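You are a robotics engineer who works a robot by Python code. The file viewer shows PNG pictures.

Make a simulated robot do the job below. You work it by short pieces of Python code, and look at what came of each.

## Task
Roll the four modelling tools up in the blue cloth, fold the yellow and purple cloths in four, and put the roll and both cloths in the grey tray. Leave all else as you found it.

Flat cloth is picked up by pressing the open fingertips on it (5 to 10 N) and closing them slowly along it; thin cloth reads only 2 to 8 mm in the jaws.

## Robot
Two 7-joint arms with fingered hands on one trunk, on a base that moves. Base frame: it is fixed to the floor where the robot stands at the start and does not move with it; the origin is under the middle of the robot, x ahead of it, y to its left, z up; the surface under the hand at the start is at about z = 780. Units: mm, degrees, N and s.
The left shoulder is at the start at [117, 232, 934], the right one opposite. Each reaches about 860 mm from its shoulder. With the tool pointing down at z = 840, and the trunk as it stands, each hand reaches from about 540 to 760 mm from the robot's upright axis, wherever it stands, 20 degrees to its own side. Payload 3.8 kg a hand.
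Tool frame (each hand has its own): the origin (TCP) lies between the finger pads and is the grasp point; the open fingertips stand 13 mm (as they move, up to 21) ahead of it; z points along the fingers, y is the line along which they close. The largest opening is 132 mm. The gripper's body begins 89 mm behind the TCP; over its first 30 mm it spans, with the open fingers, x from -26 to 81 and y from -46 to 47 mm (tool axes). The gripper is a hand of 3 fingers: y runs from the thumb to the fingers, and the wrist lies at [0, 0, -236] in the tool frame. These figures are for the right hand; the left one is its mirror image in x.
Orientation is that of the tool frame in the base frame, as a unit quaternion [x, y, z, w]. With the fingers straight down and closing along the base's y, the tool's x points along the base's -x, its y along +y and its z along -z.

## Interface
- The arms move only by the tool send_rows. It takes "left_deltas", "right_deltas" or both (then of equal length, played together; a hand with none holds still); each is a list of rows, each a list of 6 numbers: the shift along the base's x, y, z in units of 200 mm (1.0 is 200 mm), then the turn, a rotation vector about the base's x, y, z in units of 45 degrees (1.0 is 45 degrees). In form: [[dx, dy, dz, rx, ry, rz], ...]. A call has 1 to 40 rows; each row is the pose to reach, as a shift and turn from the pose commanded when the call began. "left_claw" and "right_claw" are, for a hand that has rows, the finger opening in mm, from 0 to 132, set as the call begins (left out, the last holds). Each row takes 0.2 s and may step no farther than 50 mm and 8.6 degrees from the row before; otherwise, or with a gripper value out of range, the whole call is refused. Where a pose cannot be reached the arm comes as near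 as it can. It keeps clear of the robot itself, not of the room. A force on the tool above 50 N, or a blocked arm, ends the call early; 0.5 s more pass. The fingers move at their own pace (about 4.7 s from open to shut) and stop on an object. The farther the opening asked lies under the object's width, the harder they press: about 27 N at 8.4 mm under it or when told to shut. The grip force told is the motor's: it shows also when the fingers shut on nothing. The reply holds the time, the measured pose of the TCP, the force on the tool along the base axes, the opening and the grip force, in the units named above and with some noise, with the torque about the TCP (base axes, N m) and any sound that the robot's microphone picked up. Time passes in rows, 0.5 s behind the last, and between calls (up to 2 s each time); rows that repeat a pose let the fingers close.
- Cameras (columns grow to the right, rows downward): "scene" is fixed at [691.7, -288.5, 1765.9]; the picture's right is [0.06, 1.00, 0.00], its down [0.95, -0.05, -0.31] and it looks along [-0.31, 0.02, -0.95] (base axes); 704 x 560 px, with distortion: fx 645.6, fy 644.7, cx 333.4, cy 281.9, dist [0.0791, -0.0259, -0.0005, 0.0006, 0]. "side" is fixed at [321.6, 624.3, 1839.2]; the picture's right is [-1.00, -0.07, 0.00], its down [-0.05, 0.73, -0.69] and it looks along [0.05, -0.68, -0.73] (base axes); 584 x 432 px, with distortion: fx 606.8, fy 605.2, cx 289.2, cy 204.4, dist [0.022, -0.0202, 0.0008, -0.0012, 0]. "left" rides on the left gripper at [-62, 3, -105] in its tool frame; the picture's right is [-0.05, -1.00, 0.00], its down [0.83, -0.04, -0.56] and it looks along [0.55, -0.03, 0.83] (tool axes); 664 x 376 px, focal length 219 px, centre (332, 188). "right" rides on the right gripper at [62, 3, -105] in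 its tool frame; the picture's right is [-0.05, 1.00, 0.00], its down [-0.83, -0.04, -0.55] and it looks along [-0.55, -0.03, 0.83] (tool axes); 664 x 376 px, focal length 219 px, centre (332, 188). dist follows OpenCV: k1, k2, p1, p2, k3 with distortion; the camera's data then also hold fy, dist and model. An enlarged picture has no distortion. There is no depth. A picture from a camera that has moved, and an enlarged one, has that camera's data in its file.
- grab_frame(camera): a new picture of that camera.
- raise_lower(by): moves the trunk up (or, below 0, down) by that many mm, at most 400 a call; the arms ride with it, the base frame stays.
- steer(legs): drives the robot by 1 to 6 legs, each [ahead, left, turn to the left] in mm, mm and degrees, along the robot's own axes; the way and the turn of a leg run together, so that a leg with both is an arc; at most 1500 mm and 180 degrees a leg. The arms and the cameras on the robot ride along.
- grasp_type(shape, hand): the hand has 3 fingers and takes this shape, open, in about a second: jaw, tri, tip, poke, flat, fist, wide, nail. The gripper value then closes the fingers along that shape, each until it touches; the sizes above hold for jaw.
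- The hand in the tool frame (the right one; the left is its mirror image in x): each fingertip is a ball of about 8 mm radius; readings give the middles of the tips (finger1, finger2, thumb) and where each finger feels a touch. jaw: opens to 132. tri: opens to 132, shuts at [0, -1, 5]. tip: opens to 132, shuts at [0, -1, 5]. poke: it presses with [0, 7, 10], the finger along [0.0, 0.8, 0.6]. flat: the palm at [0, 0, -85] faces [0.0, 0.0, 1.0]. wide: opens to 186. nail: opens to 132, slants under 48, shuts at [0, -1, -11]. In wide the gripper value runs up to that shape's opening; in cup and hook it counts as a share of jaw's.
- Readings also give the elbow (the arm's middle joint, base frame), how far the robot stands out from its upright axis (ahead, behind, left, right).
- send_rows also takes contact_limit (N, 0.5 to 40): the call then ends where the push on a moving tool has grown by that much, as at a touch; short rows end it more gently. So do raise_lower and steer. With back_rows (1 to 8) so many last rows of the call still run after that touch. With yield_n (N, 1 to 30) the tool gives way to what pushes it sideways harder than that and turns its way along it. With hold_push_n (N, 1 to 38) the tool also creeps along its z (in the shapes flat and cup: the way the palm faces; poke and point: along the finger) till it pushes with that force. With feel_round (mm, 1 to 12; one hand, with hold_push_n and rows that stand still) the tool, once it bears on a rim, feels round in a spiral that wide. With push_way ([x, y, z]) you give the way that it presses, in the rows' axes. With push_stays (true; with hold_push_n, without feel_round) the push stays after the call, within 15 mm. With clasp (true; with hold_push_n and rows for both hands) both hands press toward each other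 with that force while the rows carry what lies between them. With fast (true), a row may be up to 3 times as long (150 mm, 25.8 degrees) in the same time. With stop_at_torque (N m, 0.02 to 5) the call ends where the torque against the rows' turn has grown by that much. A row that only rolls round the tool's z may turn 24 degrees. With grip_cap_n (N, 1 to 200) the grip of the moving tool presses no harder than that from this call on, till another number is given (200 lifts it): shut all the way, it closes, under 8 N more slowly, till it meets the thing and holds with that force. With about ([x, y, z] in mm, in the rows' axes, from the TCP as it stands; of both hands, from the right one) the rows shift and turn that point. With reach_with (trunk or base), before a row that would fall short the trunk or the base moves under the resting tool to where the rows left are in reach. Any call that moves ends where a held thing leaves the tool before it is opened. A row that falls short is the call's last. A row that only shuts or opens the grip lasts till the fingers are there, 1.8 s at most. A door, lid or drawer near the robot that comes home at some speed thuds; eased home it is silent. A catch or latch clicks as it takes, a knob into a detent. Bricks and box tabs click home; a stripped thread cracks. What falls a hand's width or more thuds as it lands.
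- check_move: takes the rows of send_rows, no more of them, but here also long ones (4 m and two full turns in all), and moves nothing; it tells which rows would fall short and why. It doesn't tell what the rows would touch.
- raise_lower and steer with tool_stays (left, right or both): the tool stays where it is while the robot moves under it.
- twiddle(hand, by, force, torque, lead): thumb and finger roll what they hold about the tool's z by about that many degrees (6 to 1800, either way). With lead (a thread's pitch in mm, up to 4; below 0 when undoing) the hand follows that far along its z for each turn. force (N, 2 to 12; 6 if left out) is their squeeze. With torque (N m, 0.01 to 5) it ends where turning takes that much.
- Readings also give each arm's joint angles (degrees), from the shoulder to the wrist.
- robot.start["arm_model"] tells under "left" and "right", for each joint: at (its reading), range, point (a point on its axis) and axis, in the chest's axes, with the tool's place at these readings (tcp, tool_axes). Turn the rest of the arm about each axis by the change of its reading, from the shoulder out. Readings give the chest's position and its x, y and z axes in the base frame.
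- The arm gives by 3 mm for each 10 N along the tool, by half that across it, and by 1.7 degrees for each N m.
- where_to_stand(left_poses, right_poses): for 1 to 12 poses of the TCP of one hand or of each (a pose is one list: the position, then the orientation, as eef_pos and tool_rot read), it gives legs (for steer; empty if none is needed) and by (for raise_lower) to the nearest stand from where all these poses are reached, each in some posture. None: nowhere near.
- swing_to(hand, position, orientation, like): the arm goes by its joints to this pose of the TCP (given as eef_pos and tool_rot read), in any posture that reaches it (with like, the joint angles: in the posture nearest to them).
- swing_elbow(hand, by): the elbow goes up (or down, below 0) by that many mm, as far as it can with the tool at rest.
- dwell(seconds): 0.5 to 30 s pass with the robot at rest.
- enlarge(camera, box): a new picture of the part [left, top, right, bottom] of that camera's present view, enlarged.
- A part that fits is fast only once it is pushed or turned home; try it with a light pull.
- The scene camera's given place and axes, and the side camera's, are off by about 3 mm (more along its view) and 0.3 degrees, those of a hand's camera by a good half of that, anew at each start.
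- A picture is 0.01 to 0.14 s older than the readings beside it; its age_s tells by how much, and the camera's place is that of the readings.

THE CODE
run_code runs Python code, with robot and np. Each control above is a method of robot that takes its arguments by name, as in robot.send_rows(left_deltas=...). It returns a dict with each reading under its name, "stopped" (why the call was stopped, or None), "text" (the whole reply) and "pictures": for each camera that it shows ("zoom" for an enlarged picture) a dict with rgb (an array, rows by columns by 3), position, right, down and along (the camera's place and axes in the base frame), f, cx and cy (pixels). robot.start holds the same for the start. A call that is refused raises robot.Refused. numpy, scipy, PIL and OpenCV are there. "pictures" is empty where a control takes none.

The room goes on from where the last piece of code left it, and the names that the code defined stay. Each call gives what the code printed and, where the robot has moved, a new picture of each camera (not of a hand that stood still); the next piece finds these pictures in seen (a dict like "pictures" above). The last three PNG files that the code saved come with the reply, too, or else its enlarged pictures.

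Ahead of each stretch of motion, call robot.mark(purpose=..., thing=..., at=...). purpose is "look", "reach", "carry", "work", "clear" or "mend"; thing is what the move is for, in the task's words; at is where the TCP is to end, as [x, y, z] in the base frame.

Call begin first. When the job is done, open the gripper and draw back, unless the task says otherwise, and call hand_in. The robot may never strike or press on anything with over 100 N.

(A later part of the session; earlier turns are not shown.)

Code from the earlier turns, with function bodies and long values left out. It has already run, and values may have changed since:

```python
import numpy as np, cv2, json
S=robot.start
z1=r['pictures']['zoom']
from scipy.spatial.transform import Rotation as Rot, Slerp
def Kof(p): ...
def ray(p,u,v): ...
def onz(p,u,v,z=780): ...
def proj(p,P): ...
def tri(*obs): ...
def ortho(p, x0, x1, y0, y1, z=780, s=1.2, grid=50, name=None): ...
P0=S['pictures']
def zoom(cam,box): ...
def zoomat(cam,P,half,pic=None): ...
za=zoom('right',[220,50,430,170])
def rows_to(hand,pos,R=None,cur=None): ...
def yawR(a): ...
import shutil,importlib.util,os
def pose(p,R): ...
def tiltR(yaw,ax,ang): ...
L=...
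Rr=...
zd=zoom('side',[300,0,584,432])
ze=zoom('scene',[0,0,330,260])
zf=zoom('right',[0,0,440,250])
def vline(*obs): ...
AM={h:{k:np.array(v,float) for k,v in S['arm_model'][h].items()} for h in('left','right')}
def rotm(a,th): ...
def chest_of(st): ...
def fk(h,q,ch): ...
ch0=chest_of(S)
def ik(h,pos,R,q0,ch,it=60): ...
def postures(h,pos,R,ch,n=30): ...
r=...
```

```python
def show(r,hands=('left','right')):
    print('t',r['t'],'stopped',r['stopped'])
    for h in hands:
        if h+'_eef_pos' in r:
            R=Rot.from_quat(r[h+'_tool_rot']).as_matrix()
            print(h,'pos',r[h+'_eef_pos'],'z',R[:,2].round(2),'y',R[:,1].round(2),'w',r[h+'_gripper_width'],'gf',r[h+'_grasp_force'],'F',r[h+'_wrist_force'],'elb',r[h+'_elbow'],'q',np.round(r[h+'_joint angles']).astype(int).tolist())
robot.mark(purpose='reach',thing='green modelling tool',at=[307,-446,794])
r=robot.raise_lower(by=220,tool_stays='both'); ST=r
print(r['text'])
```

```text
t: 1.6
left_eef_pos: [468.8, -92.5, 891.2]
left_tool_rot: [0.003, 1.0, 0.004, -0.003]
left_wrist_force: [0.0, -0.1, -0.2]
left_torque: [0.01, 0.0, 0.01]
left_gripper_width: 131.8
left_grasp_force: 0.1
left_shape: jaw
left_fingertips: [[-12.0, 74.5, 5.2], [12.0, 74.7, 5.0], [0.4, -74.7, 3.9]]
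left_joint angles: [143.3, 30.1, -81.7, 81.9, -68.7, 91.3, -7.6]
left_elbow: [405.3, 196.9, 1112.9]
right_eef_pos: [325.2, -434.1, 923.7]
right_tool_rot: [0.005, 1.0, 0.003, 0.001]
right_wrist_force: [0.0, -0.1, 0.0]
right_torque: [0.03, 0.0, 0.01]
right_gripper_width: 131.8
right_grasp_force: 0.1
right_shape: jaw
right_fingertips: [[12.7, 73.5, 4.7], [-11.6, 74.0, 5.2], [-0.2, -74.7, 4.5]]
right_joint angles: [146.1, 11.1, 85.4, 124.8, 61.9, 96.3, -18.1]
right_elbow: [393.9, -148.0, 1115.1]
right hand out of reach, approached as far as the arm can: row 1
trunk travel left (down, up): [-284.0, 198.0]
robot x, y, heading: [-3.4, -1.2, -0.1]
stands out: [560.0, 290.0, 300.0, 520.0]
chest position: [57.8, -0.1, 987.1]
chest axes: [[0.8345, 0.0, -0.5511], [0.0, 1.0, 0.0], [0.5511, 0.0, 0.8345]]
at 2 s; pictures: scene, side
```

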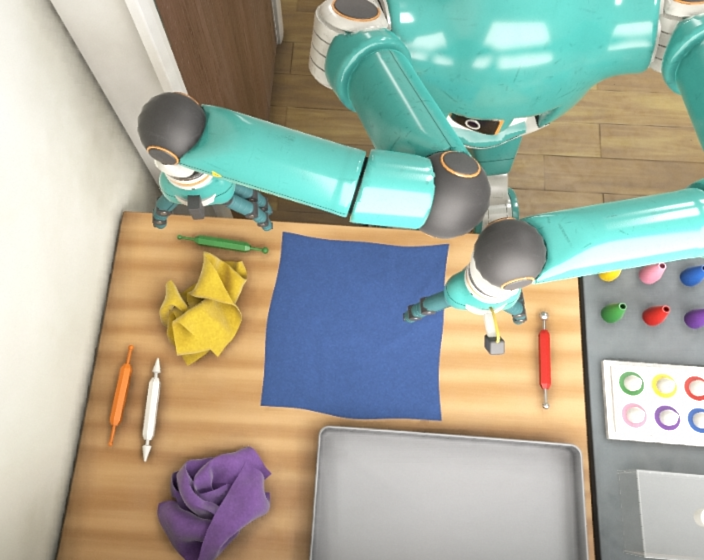

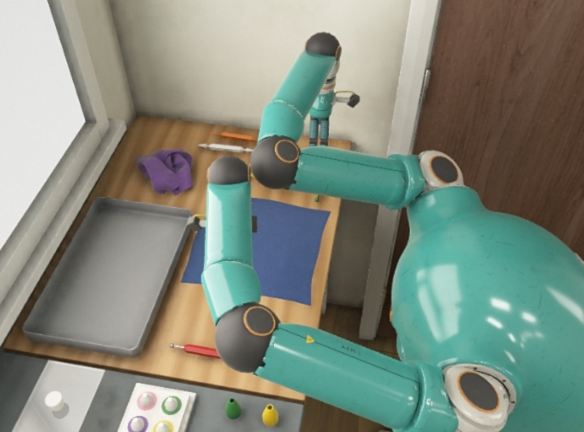

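```python
def chest_at(up,bx=-3.4,by=-1.2,hd=0):   # up: above the start height
    x=74.5-13.3*up/68; z=922+65*up/68; b=37.3-3.85*up/68
    Rz=Rot.from_euler('z',hd,degrees=True).as_matrix()
    return Rz@np.array([x,0,z])+[bx,by,0], Rz@Rot.from_euler('y',b,degrees=True).as_matrix()
NAT={'left':[70,25,-25,90,-70,90,0],'right':[70,25,-25,90,-70,90,0]}
def family(h,pos,R,ch,q0=None,step=6):
    q,e,el=ik(h,pos,R,q0 if q0 is not None else NAT[h],ch)
    if e>5e-3: return None
    res=[(q,el)]
    for sg in (1,-1):
        qq=q.copy();prev=None
        for _ in range(30):
            p,Rc,pts,axs=fk(h,qq,ch);J=np.vstack([np.cross(axs,p-pts).T/200,axs.T]);n=np.linalg.svd(J)[2][-1]
            n=n*sg*np.sign(n[2]) if prev is None else n*np.sign(n@prev);prev=n
            q2,e,el=ik(h,pos,R,qq+n*step*2,ch,it=8)
            if e>5e-3 or np.abs(q2-qq).max()<step*.5:break
            qq=q2;res.append((qq,el))
    return sorted(res,key=lambda o:o[0][2])
def rep(h,pos,R,ch):
    f=family(h,pos,R,ch)
    if f is None: return 'none'
    return 'j3 %d..%d  el %s .. %s j4 %d'%(f[0][0][2],f[-1][0][2],f[0][1].round().astype(int).tolist(),f[-1][1].round().astype(int).tolist(),f[0][0][3])
AX=[0.989,-0.148,0]
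tests=[('left','flap far',[514,-375,793],yawR(-8)),('right','flap near',[346,-350,793],yawR(-8)),('right','flap near end',[366,-220,810],yawR(-8)),
('right','orange',[540,-597,795],tiltR(-8,AX,-10)),('right','green',[307,-446,794],yawR(78)),('left','stroke0',[440,-280,800],tiltR(-8,AX,15)),('left','stroke1',[470,-60,810],tiltR(-8,AX,-65)),
('right','near left',[360,-100,793],yawR(-8)),('right','far mid',[580,-150,793],yawR(-8)),('left','near left',[370,60,793],yawR(-8)),('left','far mid',[590,-150,793],yawR(-8))]
for up,bx,by,hd in [(200,0,0,0),(266,60,-50,-15),(200,60,-50,-20),(266,100,-70,-15)]:
    ch=chest_at(up,bx,by,hd);print('---',up,bx,by,hd,'sh',fk('left',NAT['left'],ch)[2][1].round(),fk('right',NAT['right'],ch)[2][1].round())
    for h,nm,p,R in tests: print('  ',h,nm,rep(h,p,R,ch))
```

```text
--- 200 0 0 0 sh [  76.  239. 1108.] [  76. -239. 1108.]
   left flap far none
   right flap near j3 -144..5  el [190, -524, 1216] .. [115, -514, 934] j4 131
   right flap near end j3 -36..-24  el [248, -491, 999] .. [235, -467, 940] j4 133
   right orange j3 -144..16  el [306, -460, 1179] .. [276, -447, 960] j4 57
   right green j3 24..59  el [33, -562, 1057] .. [80, -553, 1194] j4 125
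   left stroke0 none
   left stroke1 j3 -144..21  el [401, 259, 1170] .. [213, 131, 834] j4 90
   right near left none
   right far mid j3 -145..-22  el [387, -254, 1232] .. [342, -303, 933] j4 79
   left near left j3 -144..-48  el [342, 165, 1308] .. [326, 337, 926] j4 121
   left far mid none
--- 266 60 -50 -15 sh [ 183.  164. 1173.] [  60. -297. 1173.]
   left flap far none
   right flap near j3 -117..-23  el [249, -559, 1221] .. [113, -510, 931] j4 127
   right flap near end j3 -57..-46  el [251, -492, 999] .. [223, -463, 948] j4 124
   right orange j3 -144..0  el [322, -490, 1215] .. [261, -472, 991] j4 58
   right green j3 -145..-3  el [194, -578, 1274] .. [34, -529, 941] j4 127
   left stroke0 j3 -143..-42  el [348, -121, 1214] .. [360, -51, 1007] j4 53
   left stroke1 j3 -126..28  el [474, 309, 1163] .. [211, 117, 850] j4 107
   right near left none
   right far mid j3 -145..-20  el [383, -245, 1233] .. [312, -270, 972] j4 63
   left near left j3 -144..-36  el [498, 168, 1277] .. [331, 344, 944] j4 140
   left far mid j3 -145..-16  el [467, 8, 1251] .. [396, 63, 951] j4 73
--- 200 60 -50 -20 sh [ 213.  148. 1108.] [  50. -301. 1108.]
   left flap far j3 -145..-16  el [393, -129, 1149] .. [387, -106, 999] j4 39
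   right flap near j3 -143..-33  el [262, -498, 1275] .. [151, -558, 939] j4 130
   right flap near end none
   right orange j3 -142..-3  el [302, -499, 1191] .. [266, -484, 951] j4 62
   right green j3 -145..-9  el [150, -583, 1245] .. [56, -571, 926] j4 131
   left stroke0 j3 -144..-61  el [351, -135, 1231] .. [456, -44, 1003] j4 71
   left stroke1 j3 -129..27  el [481, 328, 1150] .. [232, 150, 780] j4 122
   right near left none
   right far mid j3 -145..-23  el [363, -241, 1215] .. [326, -279, 938] j4 65
   left near left none
   left far mid j3 -144..-32  el [490, 22, 1252] .. [482, 111, 931] j4 88
--- 266 100 -70 -15 sh [ 223.  144. 1173.] [ 100. -317. 1173.]
   left flap far j3 -144..-22  el [400, -134, 1165] .. [386, -105, 1043] j4 34
   right flap near j3 -83..-26  el [234, -609, 1130] .. [132, -535, 932] j4 136
   right flap near end none
   right orange j3 -145..0  el [342, -528, 1244] .. [260, -501, 960] j4 75
   right green j3 -143..-1  el [215, -609, 1264] .. [39, -535, 933] j4 135
   left stroke0 j3 -145..-58  el [360, -152, 1249] .. [430, -42, 1006] j4 68
   left stroke1 j3 -114..27  el [483, 336, 1145] .. [213, 111, 846] j4 114
   right near left none
   right far mid j3 -145..-24  el [415, -249, 1259] .. [329, -289, 946] j4 74
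   left near left none
   left far mid j3 -144..-26  el [506, -2, 1275] .. [437, 90, 937] j4 86
at 2 s; pictures: none, as the robot has not moved
```

```python
zj=zoom('left',[130,190,470,376])
zk=zoom('scene',[380,60,680,290])
zl=zoom('side',[270,260,500,432])
```

```text
at 2 s; pictures: 035_zoom.png, 036_zoom.png, 037_zoom.png
```

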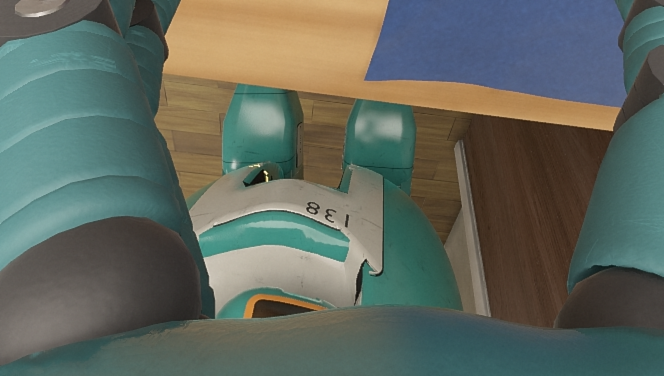

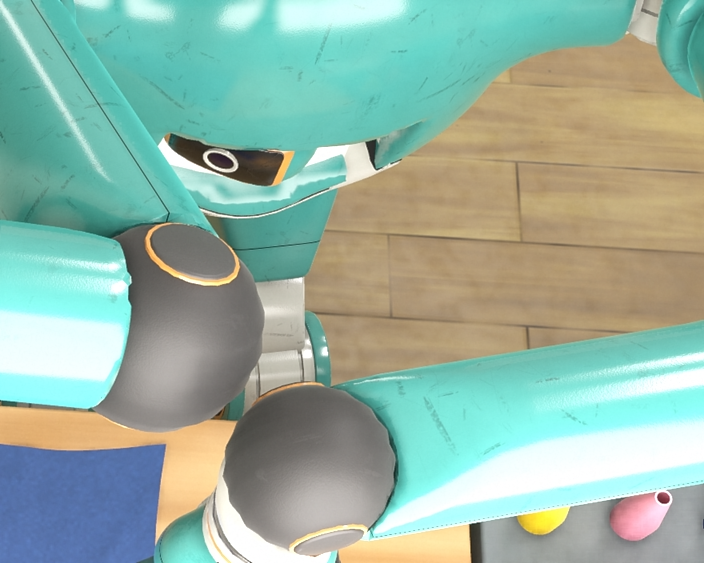

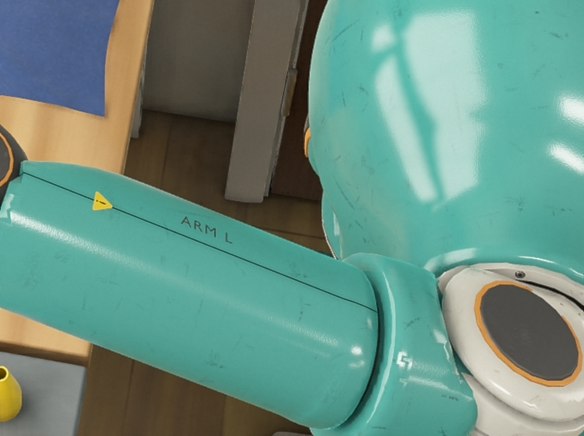

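```python
from scipy.interpolate import PchipInterpolator
def cur(h): return np.array(ST[h+'_eef_pos'],float),Rot.from_quat(ST[h+'_tool_rot'])
def _curve(h,wps,v,w):
    p0,R0=cur(h);P=[p0];Rs=[R0]
    for wp in wps:
        if isinstance(wp,tuple): P.append(np.array(wp[0],float));Rs.append(wp[1] if wp[1] is not None else Rs[-1])
        else: P.append(np.array(wp,float));Rs.append(Rs[-1])
    c=[max(np.linalg.norm(P[i+1]-P[i])/v,np.degrees((Rs[i+1]*Rs[i].inv()).magnitude())/w,1e-3) for i in range(len(P)-1)]
    return P,Rs,np.array(c)
def plan(left=None,right=None,v=35,w=7,n=None,ease=True,hold=0,sync=False):
    cv={h:_curve(h,x,v,w) for h,x in(('left',left),('right',right)) if x is not None}
    if sync:
        c=np.max([x[2] for x in cv.values()],0); cv={h:(x[0],x[1],c) for h,x in cv.items()}
    N=n or max(1,int(np.ceil(max(x[2].sum() for x in cv.values())+(1 if ease else 0))))
    while True:
        t=np.arange(1,N+1)/N
        if ease and N>=3:
            a=min(.3,1.5/N); s=np.where(t<a,t*t/(2*a),np.where(t>1-a,1-a-(1-t)**2/(2*a),t-a/2))/(1-a)
        else: s=t
        out={};ok=True
        for h,(P,Rs,c) in cv.items():
            k=np.r_[0,np.cumsum(c)]/c.sum(); s2=np.clip(s,0,k[-1])
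            pp=PchipInterpolator(k,np.array(P))(s2); rr=Slerp(k,Rot.concatenate(Rs))(s2)
            rv=np.degrees((rr*Rs[0].inv()).as_rotvec())
            dp=np.linalg.norm(np.diff(np.vstack([P[0],pp]),axis=0),axis=1).max()
            ra=Rot.concatenate([Rs[0],rr]); da=np.degrees((ra[1:]*ra[:-1].inv()).magnitude()).max()
            if dp>48 or da>8.3: ok=False
            rows=np.hstack([(pp-P[0])/200,rv/45]).tolist(); out[h+'_deltas']=rows+[rows[-1]]*hold
        if ok: return out
        N+=1
def go(left=None,right=None,lc=None,rc=None,v=35,w=7,n=None,ease=True,hold=0,sync=False,check=True,quiet=False,**kw):
    global ST
    a=plan(left,right,v,w,n,ease,hold,sync)
    if check:
        t=robot.check_move(**a)['text']
        if 'every row is in reach' not in t: raise RuntimeError(t)
    if lc is not None:a['left_claw']=lc
    if rc is not None:a['right_claw']=rc
    r=robot.send_rows(**a,**kw); ST={**ST,**r}
    if not quiet:
        show(r,[h for h,x in(('left',left),('right',right)) if x is not None])
        ex=[l for l in r['text'].split('\n') if not any(l.startswith(k) for k in('t:','left_','right_','trunk travel','robot x','stands out','chest '))]
        if ex: print('  >>',ex)
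    return r
def chk(left=None,right=None,**k): print(robot.check_move(**plan(left,right,**k))['text'].split('\nleft finger')[0].split('\nright finger')[0])
def grab(c): return robot.grab_frame(camera=c)['pictures'][c]
robot.mark(purpose='reach',thing='red modelling tool',at=[521,44,794])
r=go(left=[([521,44,850],yawR(-8))],lc=60)
r=robot.raise_lower(by=190,tool_stays='both'); ST={**ST,**r}; print(r['text'])
```

```text
t 3.3 stopped None
left pos [520.5, 44.0, 851.3] z [-0. -0. -1.] y [ 0.13  0.99 -0.  ] w 62.6 gf 5.1 F [-0.2, -0.2, -0.1] elb [403.0, 319.1, 1086.1] q [135, 51, -83, 94, -74, 89, -25]
  >> ["left joints allow a turn about the tool's z of: [150.0, -220.0]"]
t: 6.8
left_eef_pos: [520.9, 43.4, 849.7]
left_tool_rot: [0.067, 0.998, 0.0, -0.002]
left_wrist_force: [-0.2, -0.2, 0.2]
left_torque: [0.04, -0.03, -0.01]
left_gripper_width: 59.8
left_grasp_force: 0.1
left_shape: jaw
left_fingertips: [[-11.9, 38.3, 5.2], [11.5, 38.0, 5.3], [0.6, -38.7, 4.0]]
left_joint angles: [97.5, 30.7, -96.3, 72.4, -80.6, 68.5, -38.2]
left_elbow: [355.0, 269.1, 1191.1]
right_eef_pos: [325.1, -433.7, 923.2]
right_tool_rot: [0.003, 1.0, 0.001, -0.001]
right_wrist_force: [0.3, -0.1, 0.0]
right_torque: [0.02, 0.05, 0.0]
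right_gripper_width: 131.8
right_grasp_force: 0.0
right_shape: jaw
right_fingertips: [[12.7, 73.5, 4.7], [-11.6, 74.0, 5.2], [-0.2, -74.7, 4.5]]
right_joint angles: [110.5, 0.6, 119.8, 121.3, 91.0, 78.5, -8.7]
right_elbow: [341.8, -141.9, 1220.1]
trunk travel left (down, up): [-474.0, 8.0]
robot x, y, heading: [-3.3, -1.2, -0.1]
stands out: [610.0, 280.0, 350.0, 520.0]
chest position: [-10.0, 0.1, 1177.1]
chest axes: [[0.9868, 0.0, -0.1621], [0.0, 1.0, 0.0], [0.1621, 0.0, 0.9868]]
at 7 s; pictures: scene, left, side
```

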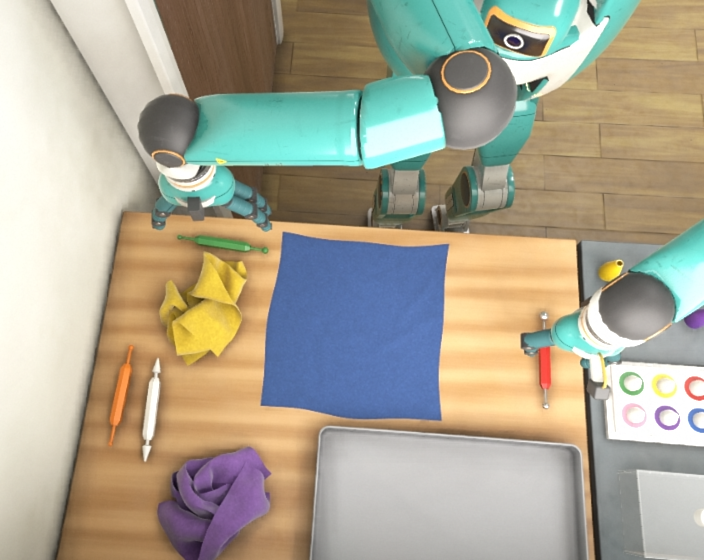

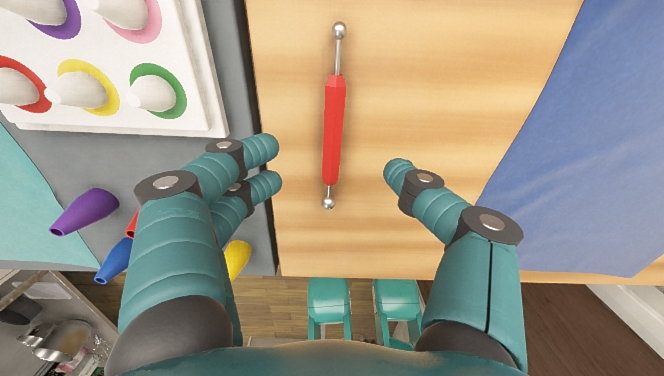

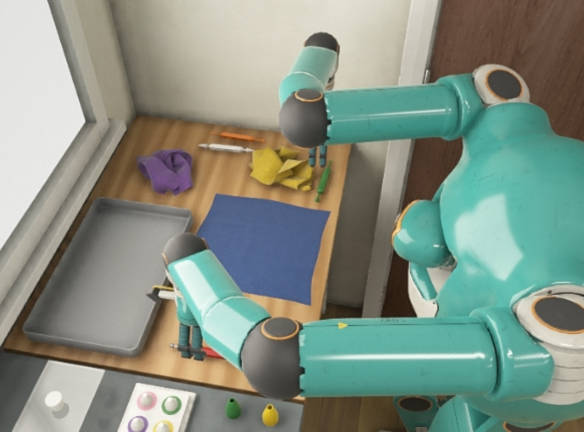

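```python
zk=zoom('scene',[340,140,540,250]); zj=zoom('left',[270,250,450,360]); zr=zoom('left',[180,10,480,220])
pl=seen['left']
print(onz(pl,339,31,788),onz(pl,328,203,788))
print('edge',onz(pl,282,275),onz(pl,600,283))
```

```text
[586.33221917  32.42708359 788.        ] [452.59627657  51.62993858 788.        ]
edge [332.06577605 123.71460752 780.        ] [ 279.30645102 -303.98596849  780.        ]
at 7 s; pictures: 042_zoom.png, 043_zoom.png, 044_zoom.png
```

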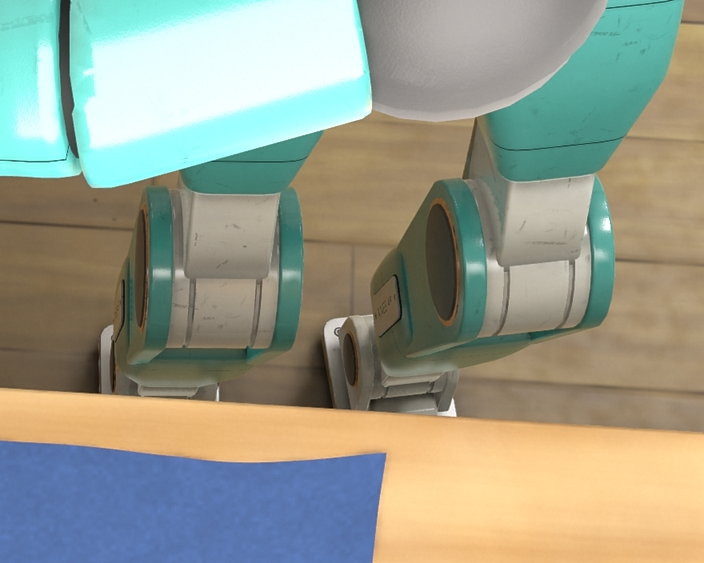

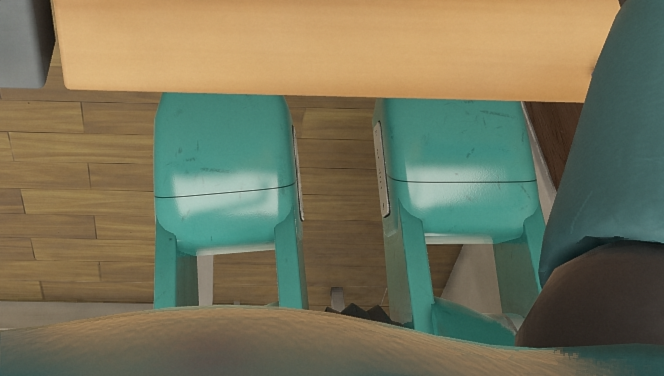

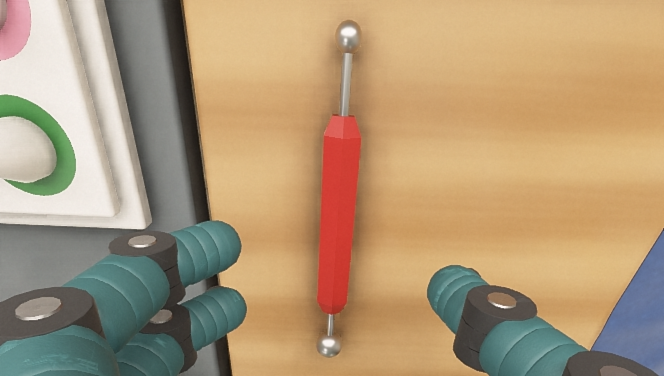

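```python
for z in (400,450,500): print(onz(zk,540,330,z).round())
print('handle',onz(zr,342,116,788),onz(zr,332,313,788),'w',np.linalg.norm(onz(zr,323,160,788)-onz(zr,359,160,788)))
r=robot.steer(legs=[[100,0,-10]],tool_stays='both'); ST={**ST,**r}; show(r); print(r['robot x, y, heading'],r['chest position'],r['text'][-400:])
```

```text
[ 94. 112. 400.]
[116.  98. 450.]
[138.  83. 500.]
handle [562.29079907  36.30983253 788.        ] [473.29742335  47.89839365 788.        ] w 14.542064072692693
t 11.6 stopped stopped in leg 1: the robot was blocked (the scanner: something stands in the base's way); the commanded pose is now the measured one
left pos [520.0, 43.6, 851.6] z [-0. -0. -1.] y [ 0.14  0.99 -0.  ] w 59.8 gf 0.0 F [-0.1, 0.1, -0.1] elb [456.8, 305.0, 1220.0] q [98, 48, -100, 104, -89, 64, -15]
right pos [324.8, -433.8, 924.4] z [ 0.  0. -1.] y [0.01 1.   0.  ] w 131.8 gf 0.1 F [-0.1, -0.1, -0.2] elb [388.0, -148.0, 1220.0] q [113, -7, 122, 131, 93, 79, -18]
[79.9, -6.1, -8.1] [69.3, -4.4, 1177.0] trunk travel left (down, up): [-473.0, 8.0]
robot x, y, heading: [79.9, -6.1, -8.1]
stands out: [520.0, 280.0, 430.0, 480.0]
chest position: [69.3, -4.4, 1177.0]
chest axes: [[0.9772, -0.137, -0.162], [0.1389, 0.9903, 0.0], [0.1604, -0.0225, 0.9868]]
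stops so far: 1
stopped in leg 1: the robot was blocked (the scanner: something stands in the base's way); the commanded pose is now the measured one
at 12 s; pictures: scene, side
```

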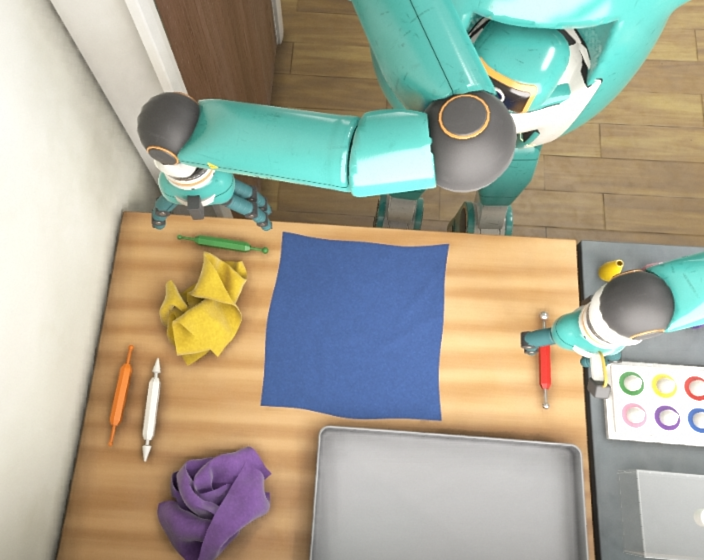

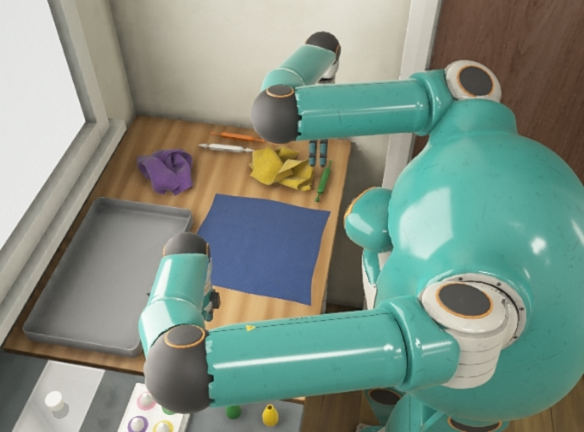

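```python
ga,gb=onz(za,184,116,787.5),onz(za,457,160,787.5); print(ga,gb,np.degrees(np.arctan2(*(gb-ga)[[1,0]])))
print('yellow corner',tri((z1,333,147),(za,246,238)))
G=(ga+gb)/2
robot.mark(purpose='reach',thing='red and green modelling tools',at=[G[0],G[1],794])
r=go(left=[([517.8,42.1,815],yawR(-7.8))],right=[([G[0]-2,G[1],845],yawR(78))],lc=28,rc=30,v=30,w=8,hold=2)
```

```text
[ 298.46532694 -487.52581807  787.5       ] [ 317.39245259 -398.73884579  787.5       ] 77.9661250157045
yellow corner (array([ 327.6, -467.7,  825.3]), [0.9, 0.9])
t 14.2 stopped None
left pos [518.0, 42.4, 814.6] z [-0. -0. -1.] y [ 0.14  0.99 -0.  ] w 27.7 gf 0.1 F [-0.1, -0.1, 0.0] elb [460.3, 297.0, 1197.0] q [94, 46, -102, 102, -92, 61, -14]
right pos [306.2, -443.4, 845.2] z [ 0.  0. -1.] y [-0.98  0.21 -0.  ] w 29.9 gf 0.0 F [-0.2, 0.1, -0.1] elb [388.1, -161.9, 1141.0] q [99, -9, 124, 129, 108, 80, -100]
  >> ["left joints allow a turn about the tool's z of: [150.0, -180.0]", "right joints allow a turn about the tool's z of: [280.0, -90.0]", 'stops so far: 1']
at 14 s; pictures: scene, right, left, side
```

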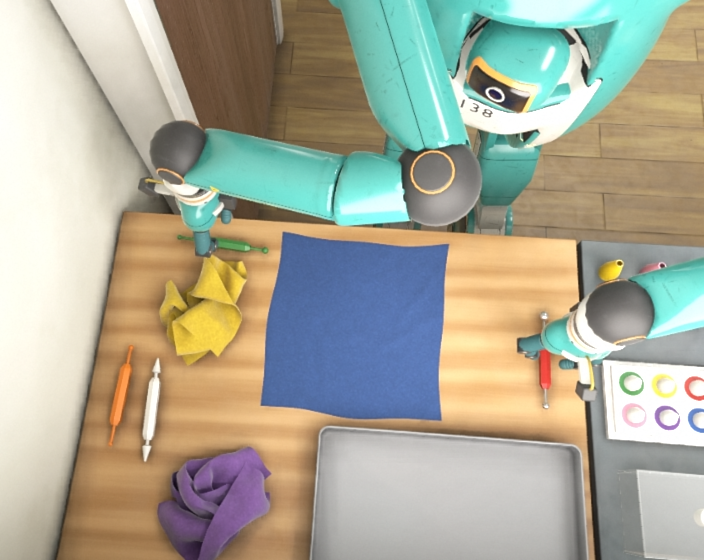

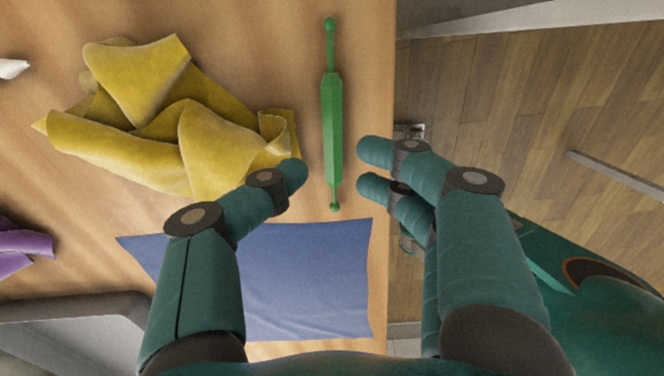

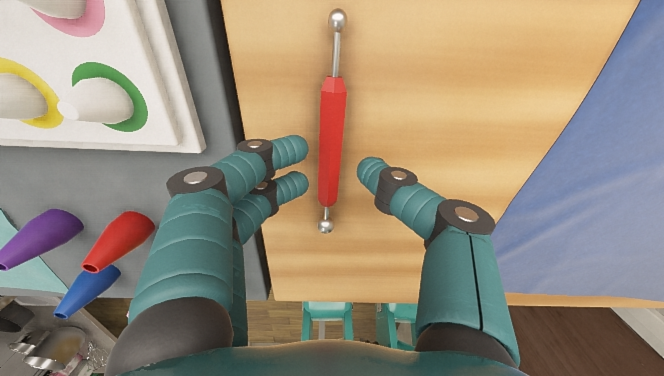

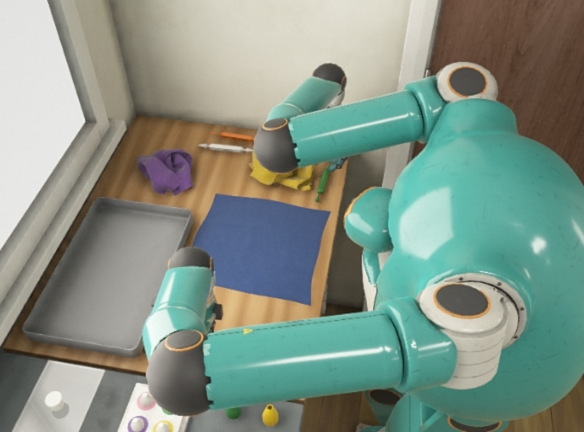

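```python
def toolpt(h,p,u,v,xt):
    P,R=cur(h);o,d=ray(p,u,v);o=R.inv().apply(o-P);d=R.inv().apply(d);return (o+d*(xt-o[0])/d[0]).round(1)
pl=seen['left'];pr=seen['right']
print('thumb',toolpt('left',pl,372,170,0),toolpt('left',pl,398,174,-10),toolpt('left',pl,467,213,-11))
print('finger',toolpt('left',pl,295,149,-12),toolpt('left',pl,255,143,-22),toolpt('left',pl,196,177,-23))
print('red',onz(pl,334,77,787),onz(pl,328,205,787),onz(pl,338,19,787),onz(pl,326,227,787))
print('green',onz(pr,331,73,787),onz(pr,333,186,787),onz(pr,329,23,787),onz(pr,334,206,787))
print(tri((pr,329,23),(za,104,97)),tri((pr,334,206),(za,525,171)),tri((pl,338,19),(zr,348,36)))
ortho(pr,250,450,-560,-340,z=787,s=3,grid=20,name='a.png');
```

```text
thumb [  0.  -24.7   6.3] [-10.  -32.4 -14.9] [-11.  -50.7 -43.6]
finger [-12.   19.2   3.6] [-22.   33.9 -14.6] [-23.   43.  -46.3]
red [562.47524717  36.30374174 787.        ] [474.18820135  47.78309665 787.        ] [587.40679724  32.43867267 787.        ] [451.15890345  51.59000012 787.        ]
green [ 294.91257163 -486.98528155  787.        ] [ 316.27396479 -399.80042612  787.        ] [ 289.2396202  -512.93234513  787.        ] [ 321.09247298 -377.55494008  787.        ]
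(array([ 290.3, -512.4,  787.5]), [1.2, 1.2]) (array([ 322.5, -374.9,  783.8]), [0.8, 0.8]) (array([586.3,  32.9, 803.8]), [0.0, 0.0])
at 14 s; pictures: a.png
```

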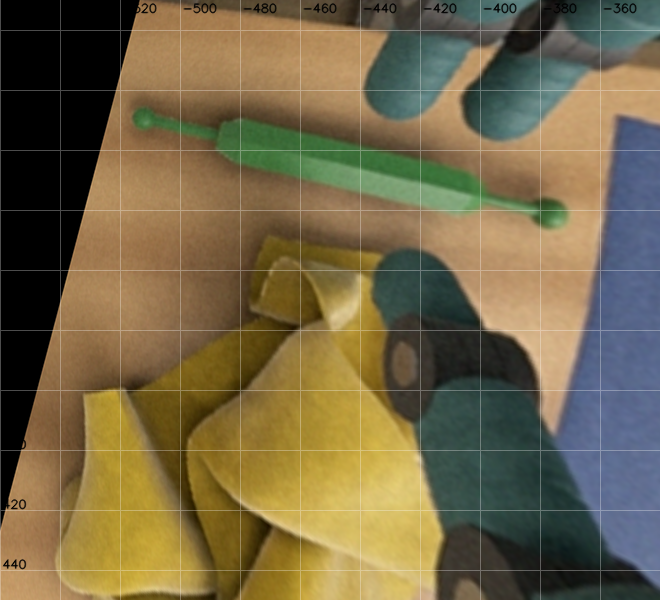

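```python
r=go(left=[[518.3,42.0,800]],right=[([303,-442.8,801],yawR(76.5))],v=20)
r=go(left=[[518.3,42.0,787]],right=[[303,-442.8,788]],v=2,ease=False,contact_limit=3)
```

```text
t 15.4 stopped None
left pos [518.2, 42.1, 800.5] z [-0. -0. -1.] y [ 0.14  0.99 -0.  ] w 27.7 gf 0.1 F [-0.5, -0.1, -0.2] elb [460.9, 294.9, 1187.2] q [93, 44, -102, 100, -94, 60, -14]
right pos [302.6, -442.1, 801.2] z [-0.   -0.01 -1.  ] y [-0.97  0.23 -0.  ] w 30.2 gf 0.1 F [0.0, 0.0, 0.0] elb [383.0, -164.1, 1115.0] q [95, -10, 129, 126, 115, 77, -98]
  >> ["left joints allow a turn about the tool's z of: [150.0, -190.0]", "right joints allow a turn about the tool's z of: [280.0, -100.0]", 'stops so far: 1']
t 17.3 stopped stopped in row 7 (left hand): the force on the tool changed by as much as was asked; the commanded pose now lies on the row's line, as far along as the tool got
left pos [518.0, 41.3, 791.8] z [-0. -0. -1.] y [ 0.14  0.99 -0.  ] w 28.1 gf 0.0 F [-0.3, 0.1, 0.4] elb [461.1, 292.0, 1181.1] q [92, 44, -102, 100, -94, 60, -14]
right pos [302.4, -442.9, 791.4] z [-0.   -0.01 -1.  ] y [-0.97  0.23 -0.  ] w 30.2 gf 0.0 F [0.2, -0.1, 0.1] elb [382.0, -164.8, 1109.0] q [94, -10, 129, 125, 116, 76, -98]
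  >> ["left joints allow a turn about the tool's z of: [150.0, -190.0]", "right joints allow a turn about the tool's z of: [280.0, -90.0]", 'stops so far: 1', "stopped in row 7 (left hand): the force on the tool changed by as much as was asked; the commanded pose now lies on the row's line, as far along as the tool got"]
at 17 s; pictures: scene, right, left, side
```

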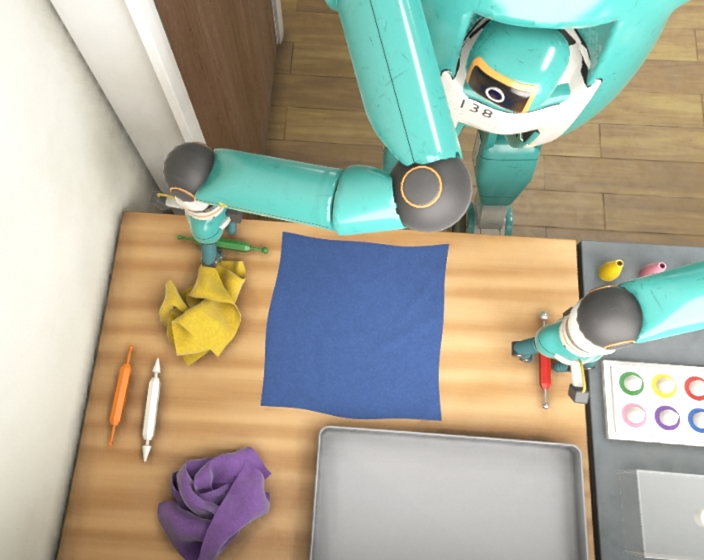

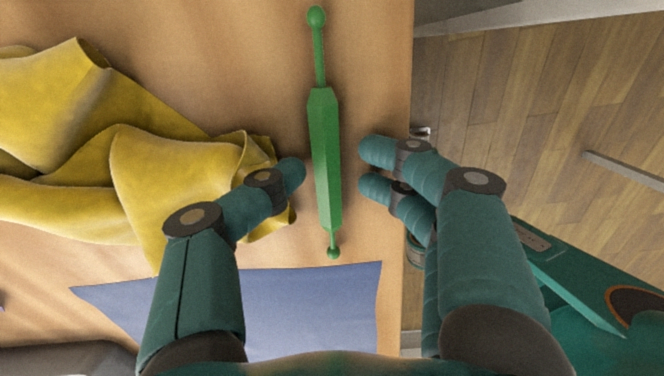

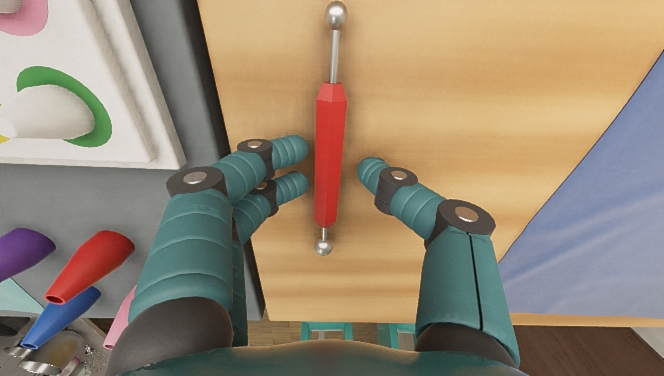

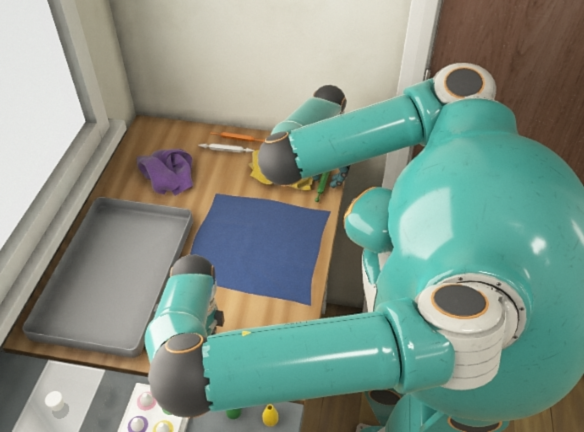

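```python
r=go(right=[[303.5,-443,785]],v=1.5,ease=False,contact_limit=2.5)
pL,_=cur('left');pR,_=cur('right')
r=go(left=[pL+[0,0.5,0.5]],right=[pR+[2,-0.5,0.7]],lc=0,rc=0,n=2,hold=5,grip_cap_n=10)
print(r['text'])
```

```text
t 18.3 stopped stopped in row 3 (right hand): the force on the tool changed by as much as was asked; the commanded pose now lies on the row's line, as far along as the tool got
right pos [302.9, -442.9, 791.3] z [-0.   -0.01 -1.  ] y [-0.97  0.23 -0.  ] w 31.0 gf 0.2 F [0.1, 0.0, 0.2] elb [382.0, -164.8, 1109.0] q [94, -10, 129, 125, 116, 76, -98]
  >> ["right joints allow a turn about the tool's z of: [280.0, -90.0]", 'stops so far: 1', "stopped in row 3 (right hand): the force on the tool changed by as much as was asked; the commanded pose now lies on the row's line, as far along as the tool got"]
t 20.0 stopped None
left pos [518.0, 41.4, 792.7] z [-0. -0. -1.] y [ 0.14  0.99 -0.  ] w 12.6 gf 4.9 F [-0.4, 0.2, 1.9] elb [461.1, 292.8, 1182.2] q [92, 44, -102, 100, -94, 60, -14]
right pos [304.8, -442.8, 791.4] z [-0.   -0.01 -1.  ] y [-0.97  0.23 -0.  ] w 13.7 gf 4.5 F [0.2, 0.0, 1.0] elb [382.0, -164.0, 1110.0] q [94, -10, 129, 125, 116, 76, -97]
  >> ["left joints allow a turn about the tool's z of: [150.0, -190.0]", "right joints allow a turn about the tool's z of: [280.0, -90.0]", 'stops so far: 1']
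t: 20.0
left_eef_pos: [518.0, 41.4, 792.7]
left_tool_rot: [0.068, 0.998, -0.001, 0.0]
left_wrist_force: [-0.4, 0.2, 1.9]
left_mean force: [-0.22, 0.11, 0.7]
left_torque: [-0.01, -0.04, -0.01]
left_gripper_width: 12.6
left_grasp_force: 4.9
left_shape: jaw
left_fingertips: [[-11.7, 12.0, 4.4], [11.4, 13.6, 4.9], [0.3, -14.4, 4.2]]
left_touch: [[-10.9, 8.7, 8.6], [12.0, 9.4, 8.1], [0.6, -8.0, 6.2]]
left_joint angles: [92.2, 43.8, -102.2, 99.6, -94.3, 59.5, -14.1]
left_elbow: [461.1, 292.8, 1182.2]
right_eef_pos: [304.8, -442.8, 791.4]
right_tool_rot: [-0.62, 0.785, -0.002, -0.002]
right_wrist_force: [0.2, 0.0, 1.0]
right_mean force: [-0.16, 0.09, 0.66]
right_torque: [-0.02, -0.03, 0.0]
right_gripper_width: 13.7
right_grasp_force: 4.5
right_shape: jaw
right_fingertips: [[12.2, 12.9, 5.4], [-12.2, 14.1, 5.0], [-0.6, -16.0, 3.6]]
right_touch: [[11.3, 7.5, 7.9], [-11.9, 7.8, 7.2], [-0.2, -10.2, 6.5]]
right_joint angles: [94.2, -9.9, 129.0, 124.6, 115.6, 76.2, -97.4]
right_elbow: [382.0, -164.0, 1110.0]
left joints allow a turn about the tool's z of: [150.0, -190.0]
right joints allow a turn about the tool's z of: [280.0, -90.0]
trunk travel left (down, up): [-473.0, 8.0]
robot x, y, heading: [80.0, -6.1, -8.1]
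stands out: [520.0, 280.0, 420.0, 490.0]
chest position: [69.1, -4.4, 1177.1]
chest axes: [[0.9773, -0.137, -0.1615], [0.1389, 0.9903, 0.0], [0.1599, -0.0224, 0.9869]]
stops so far: 1
at 20 s; pictures: scene, right, left, side
```

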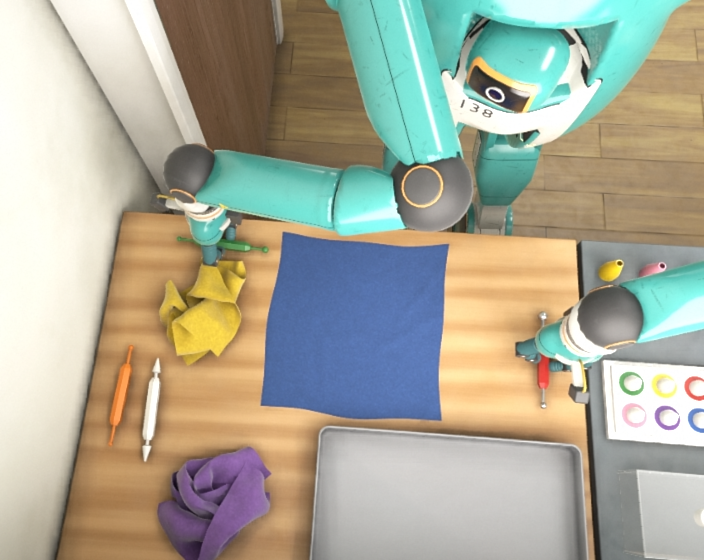

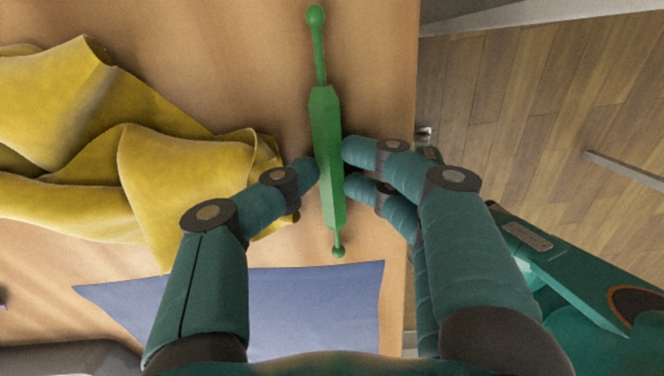

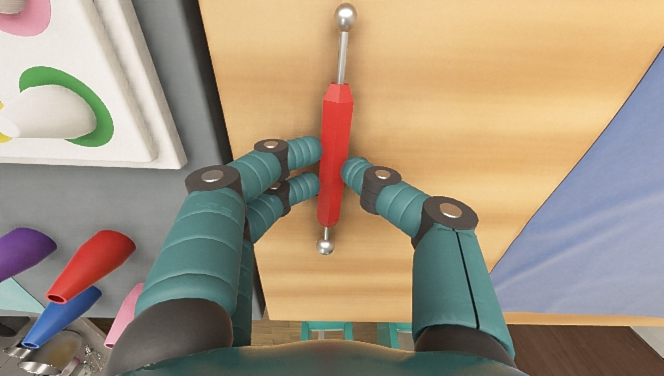

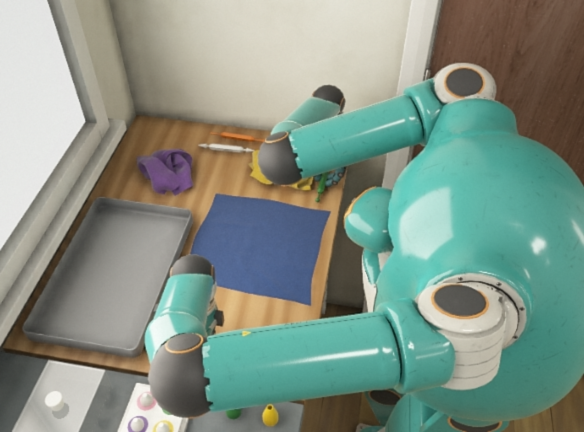

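```python
dR=np.array([-0.99,0.139,0]); eA=np.array([0.139,0.99,0]); FM=np.array([590,-255,0.])
def cl(s,a,z): return FM+s*dR+a*eA+[0,0,z]
YW=82
robot.mark(purpose='carry',thing='green modelling tool',at=cl(85,0,794).tolist())
pL,_=cur('left');pR,_=cur('right')
Lw=[(pL+[0,0,25],None),([505,60,860],yawR(30)),([490,70,865],yawR(YW))]
Rw=[(pR+[0,3,35],None),([360,-370,860],yawR(79)),(cl(88,-8,835),yawR(YW)),(cl(85,0,808),yawR(YW))]
chk(Lw,Rw)
r=go(Lw,Rw,v=32)
```

```text
right hand would fall short: row 13, 14, 15 (row 13: joint 2, 3 at its end (1 is at the shoulder); short by 9.0 mm and 0.0 degrees; another posture of the arm reaches the last pose; with reach_with the robot looks for a place from which the rows are in reach)
Traceback (most recent call last):
  File "code18", line 10, in <module>
    r=go(Lw,Rw,v=32)
  File "code11", line 37, in go
    if 'every row is in reach' not in t: raise RuntimeError(t)
                                         ^^^^^^^^^^^^^^^^^^^^^
RuntimeError: right hand would fall short: row 13, 14, 15 (row 13: joint 2, 3 at its end (1 is at the shoulder); short by 9.0 mm and 0.0 degrees; another posture of the arm reaches the last pose; with reach_with the robot looks for a place from which the rows are in reach)
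left fingertips at the last pose, as now bent (base frame): [[479.0, 84.0, 860.0], [475.0, 60.0, 860.0], [504.0, 68.0, 861.0]]
right fingertips at the last pose, as now bent (base frame): [[491.0, -254.0, 803.0], [494.0, -230.0, 803.0], [522.0, -246.0, 804.0]]
at 20 s; pictures: scene, side
```

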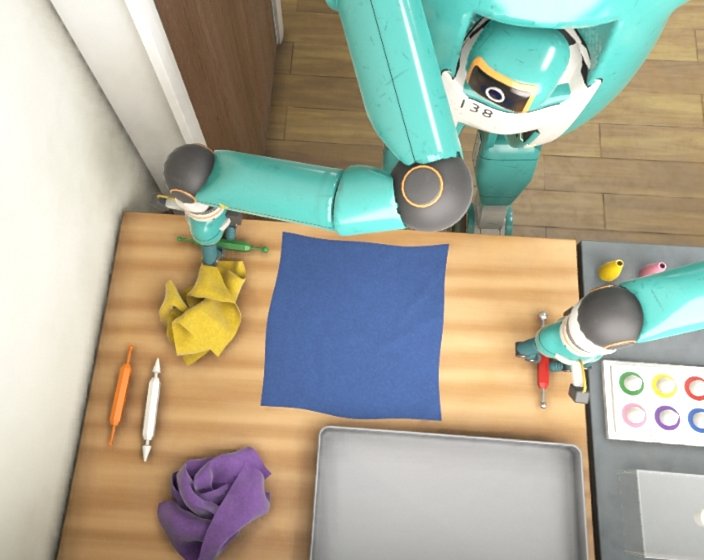

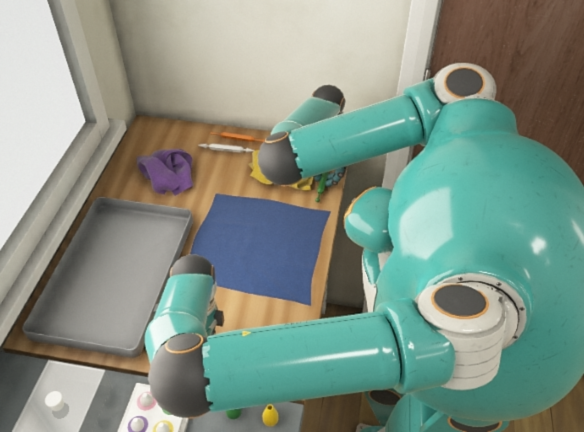

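```python
f=family('right',[400,-345,860],yawR(80),chest_of(ST),q0=ST['right_joint angles'])
for q,el in f[::3]: print(q.round(),el.round())
r=go(Lw,[(pR+[0,3,35],None),([400,-345,860],yawR(80))],v=32)
```

```text
[120. -20. 140. 122.  99.  67. -77.] [ 355.  -75. 1217.]
t 20.9 stopped stopped in row 4 (left hand): the held thing left the tool; the commanded pose is now the measured one
left pos [516.2, 44.5, 836.5] z [ 0. -0. -1.] y [-0.05  1.   -0.  ] w 0.7 gf 0.0 F [-0.3, 0.1, -0.2] elb [457.8, 304.9, 1208.0] q [96, 48, -100, 104, -92, 63, -3]
right pos [305.0, -440.6, 823.2] z [-0.   -0.01 -1.  ] y [-0.97  0.23  0.  ] w 8.3 gf 0.0 F [0.0, 0.0, -0.3] elb [384.9, -159.0, 1127.1] q [97, -10, 126, 128, 112, 79, -98]
  >> ["left joints allow a turn about the tool's z of: [160.0, -170.0]", "right joints allow a turn about the tool's z of: [280.0, -80.0]", 'stops so far: 1', 'stopped in row 4 (left hand): the held thing left the tool; the commanded pose is now the measured one']
at 21 s; pictures: scene, right, left, side
```

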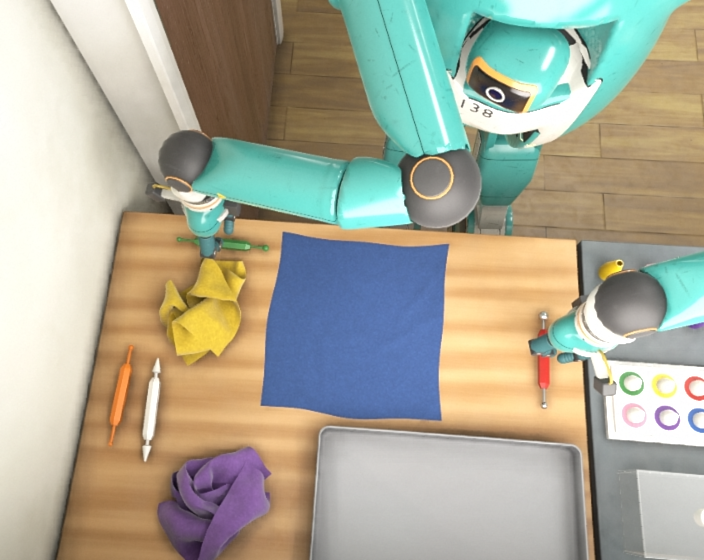

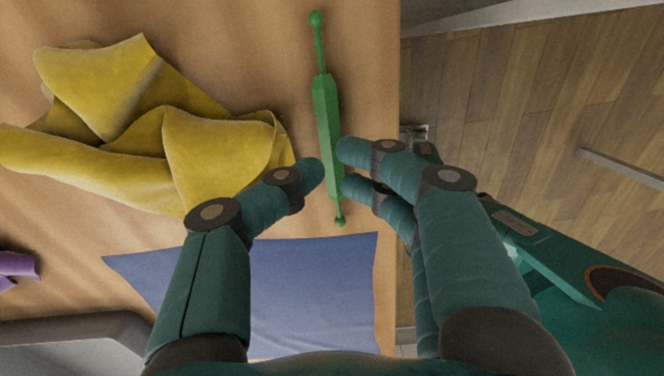

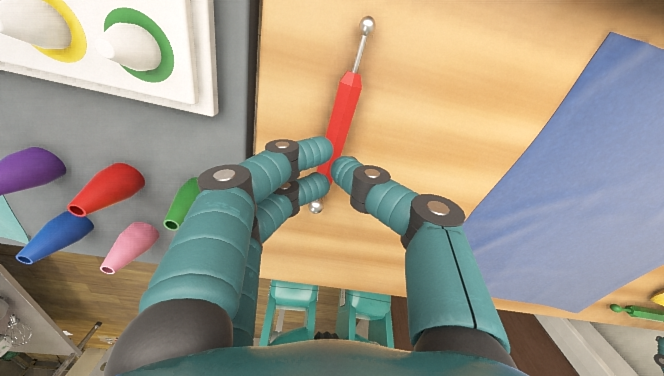

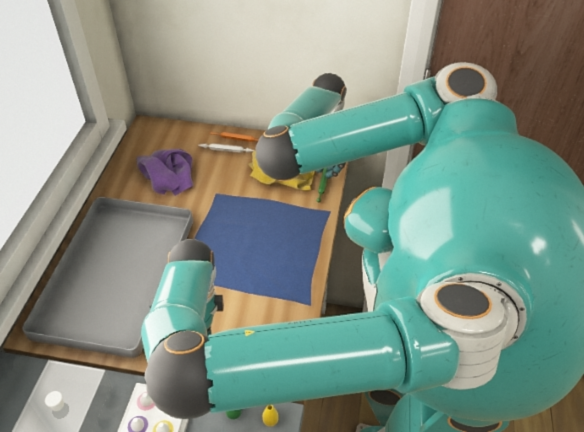

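```python
robot.mark(purpose='mend',thing='red and green modelling tools',at=[305,-443,790])
r=go(right=[[305,-442,843]],quiet=True)
r=robot.swing_elbow(hand='right',by=-170); ST={**ST,**r}; show(r,['right'])
for h in ('left','right'):
    r=robot.grasp_type(shape='nail',hand=h); ST={**ST,**r}
    print(h,r[h+'_fingertips'],r[h+'_gripper_width'])
```

```text
t 23.6 stopped None
right pos [305.2, -441.8, 843.0] z [ 0. -0. -1.] y [-0.97  0.23 -0.  ] w 0.0 gf 3.0 F [0.0, -0.1, -0.1] elb [303.9, -162.9, 970.1] q [61, -18, 82, 130, 124, 114, -82]
left [[-11.6, 69.0, 7.1], [12.4, 67.3, 6.8], [0.8, -69.9, 6.1]] 130.3
right [[11.9, 66.6, 7.9], [-11.8, 70.3, 7.2], [0.2, -70.5, 6.3]] 130.7
at 25 s; pictures: scene, right, left, side
```

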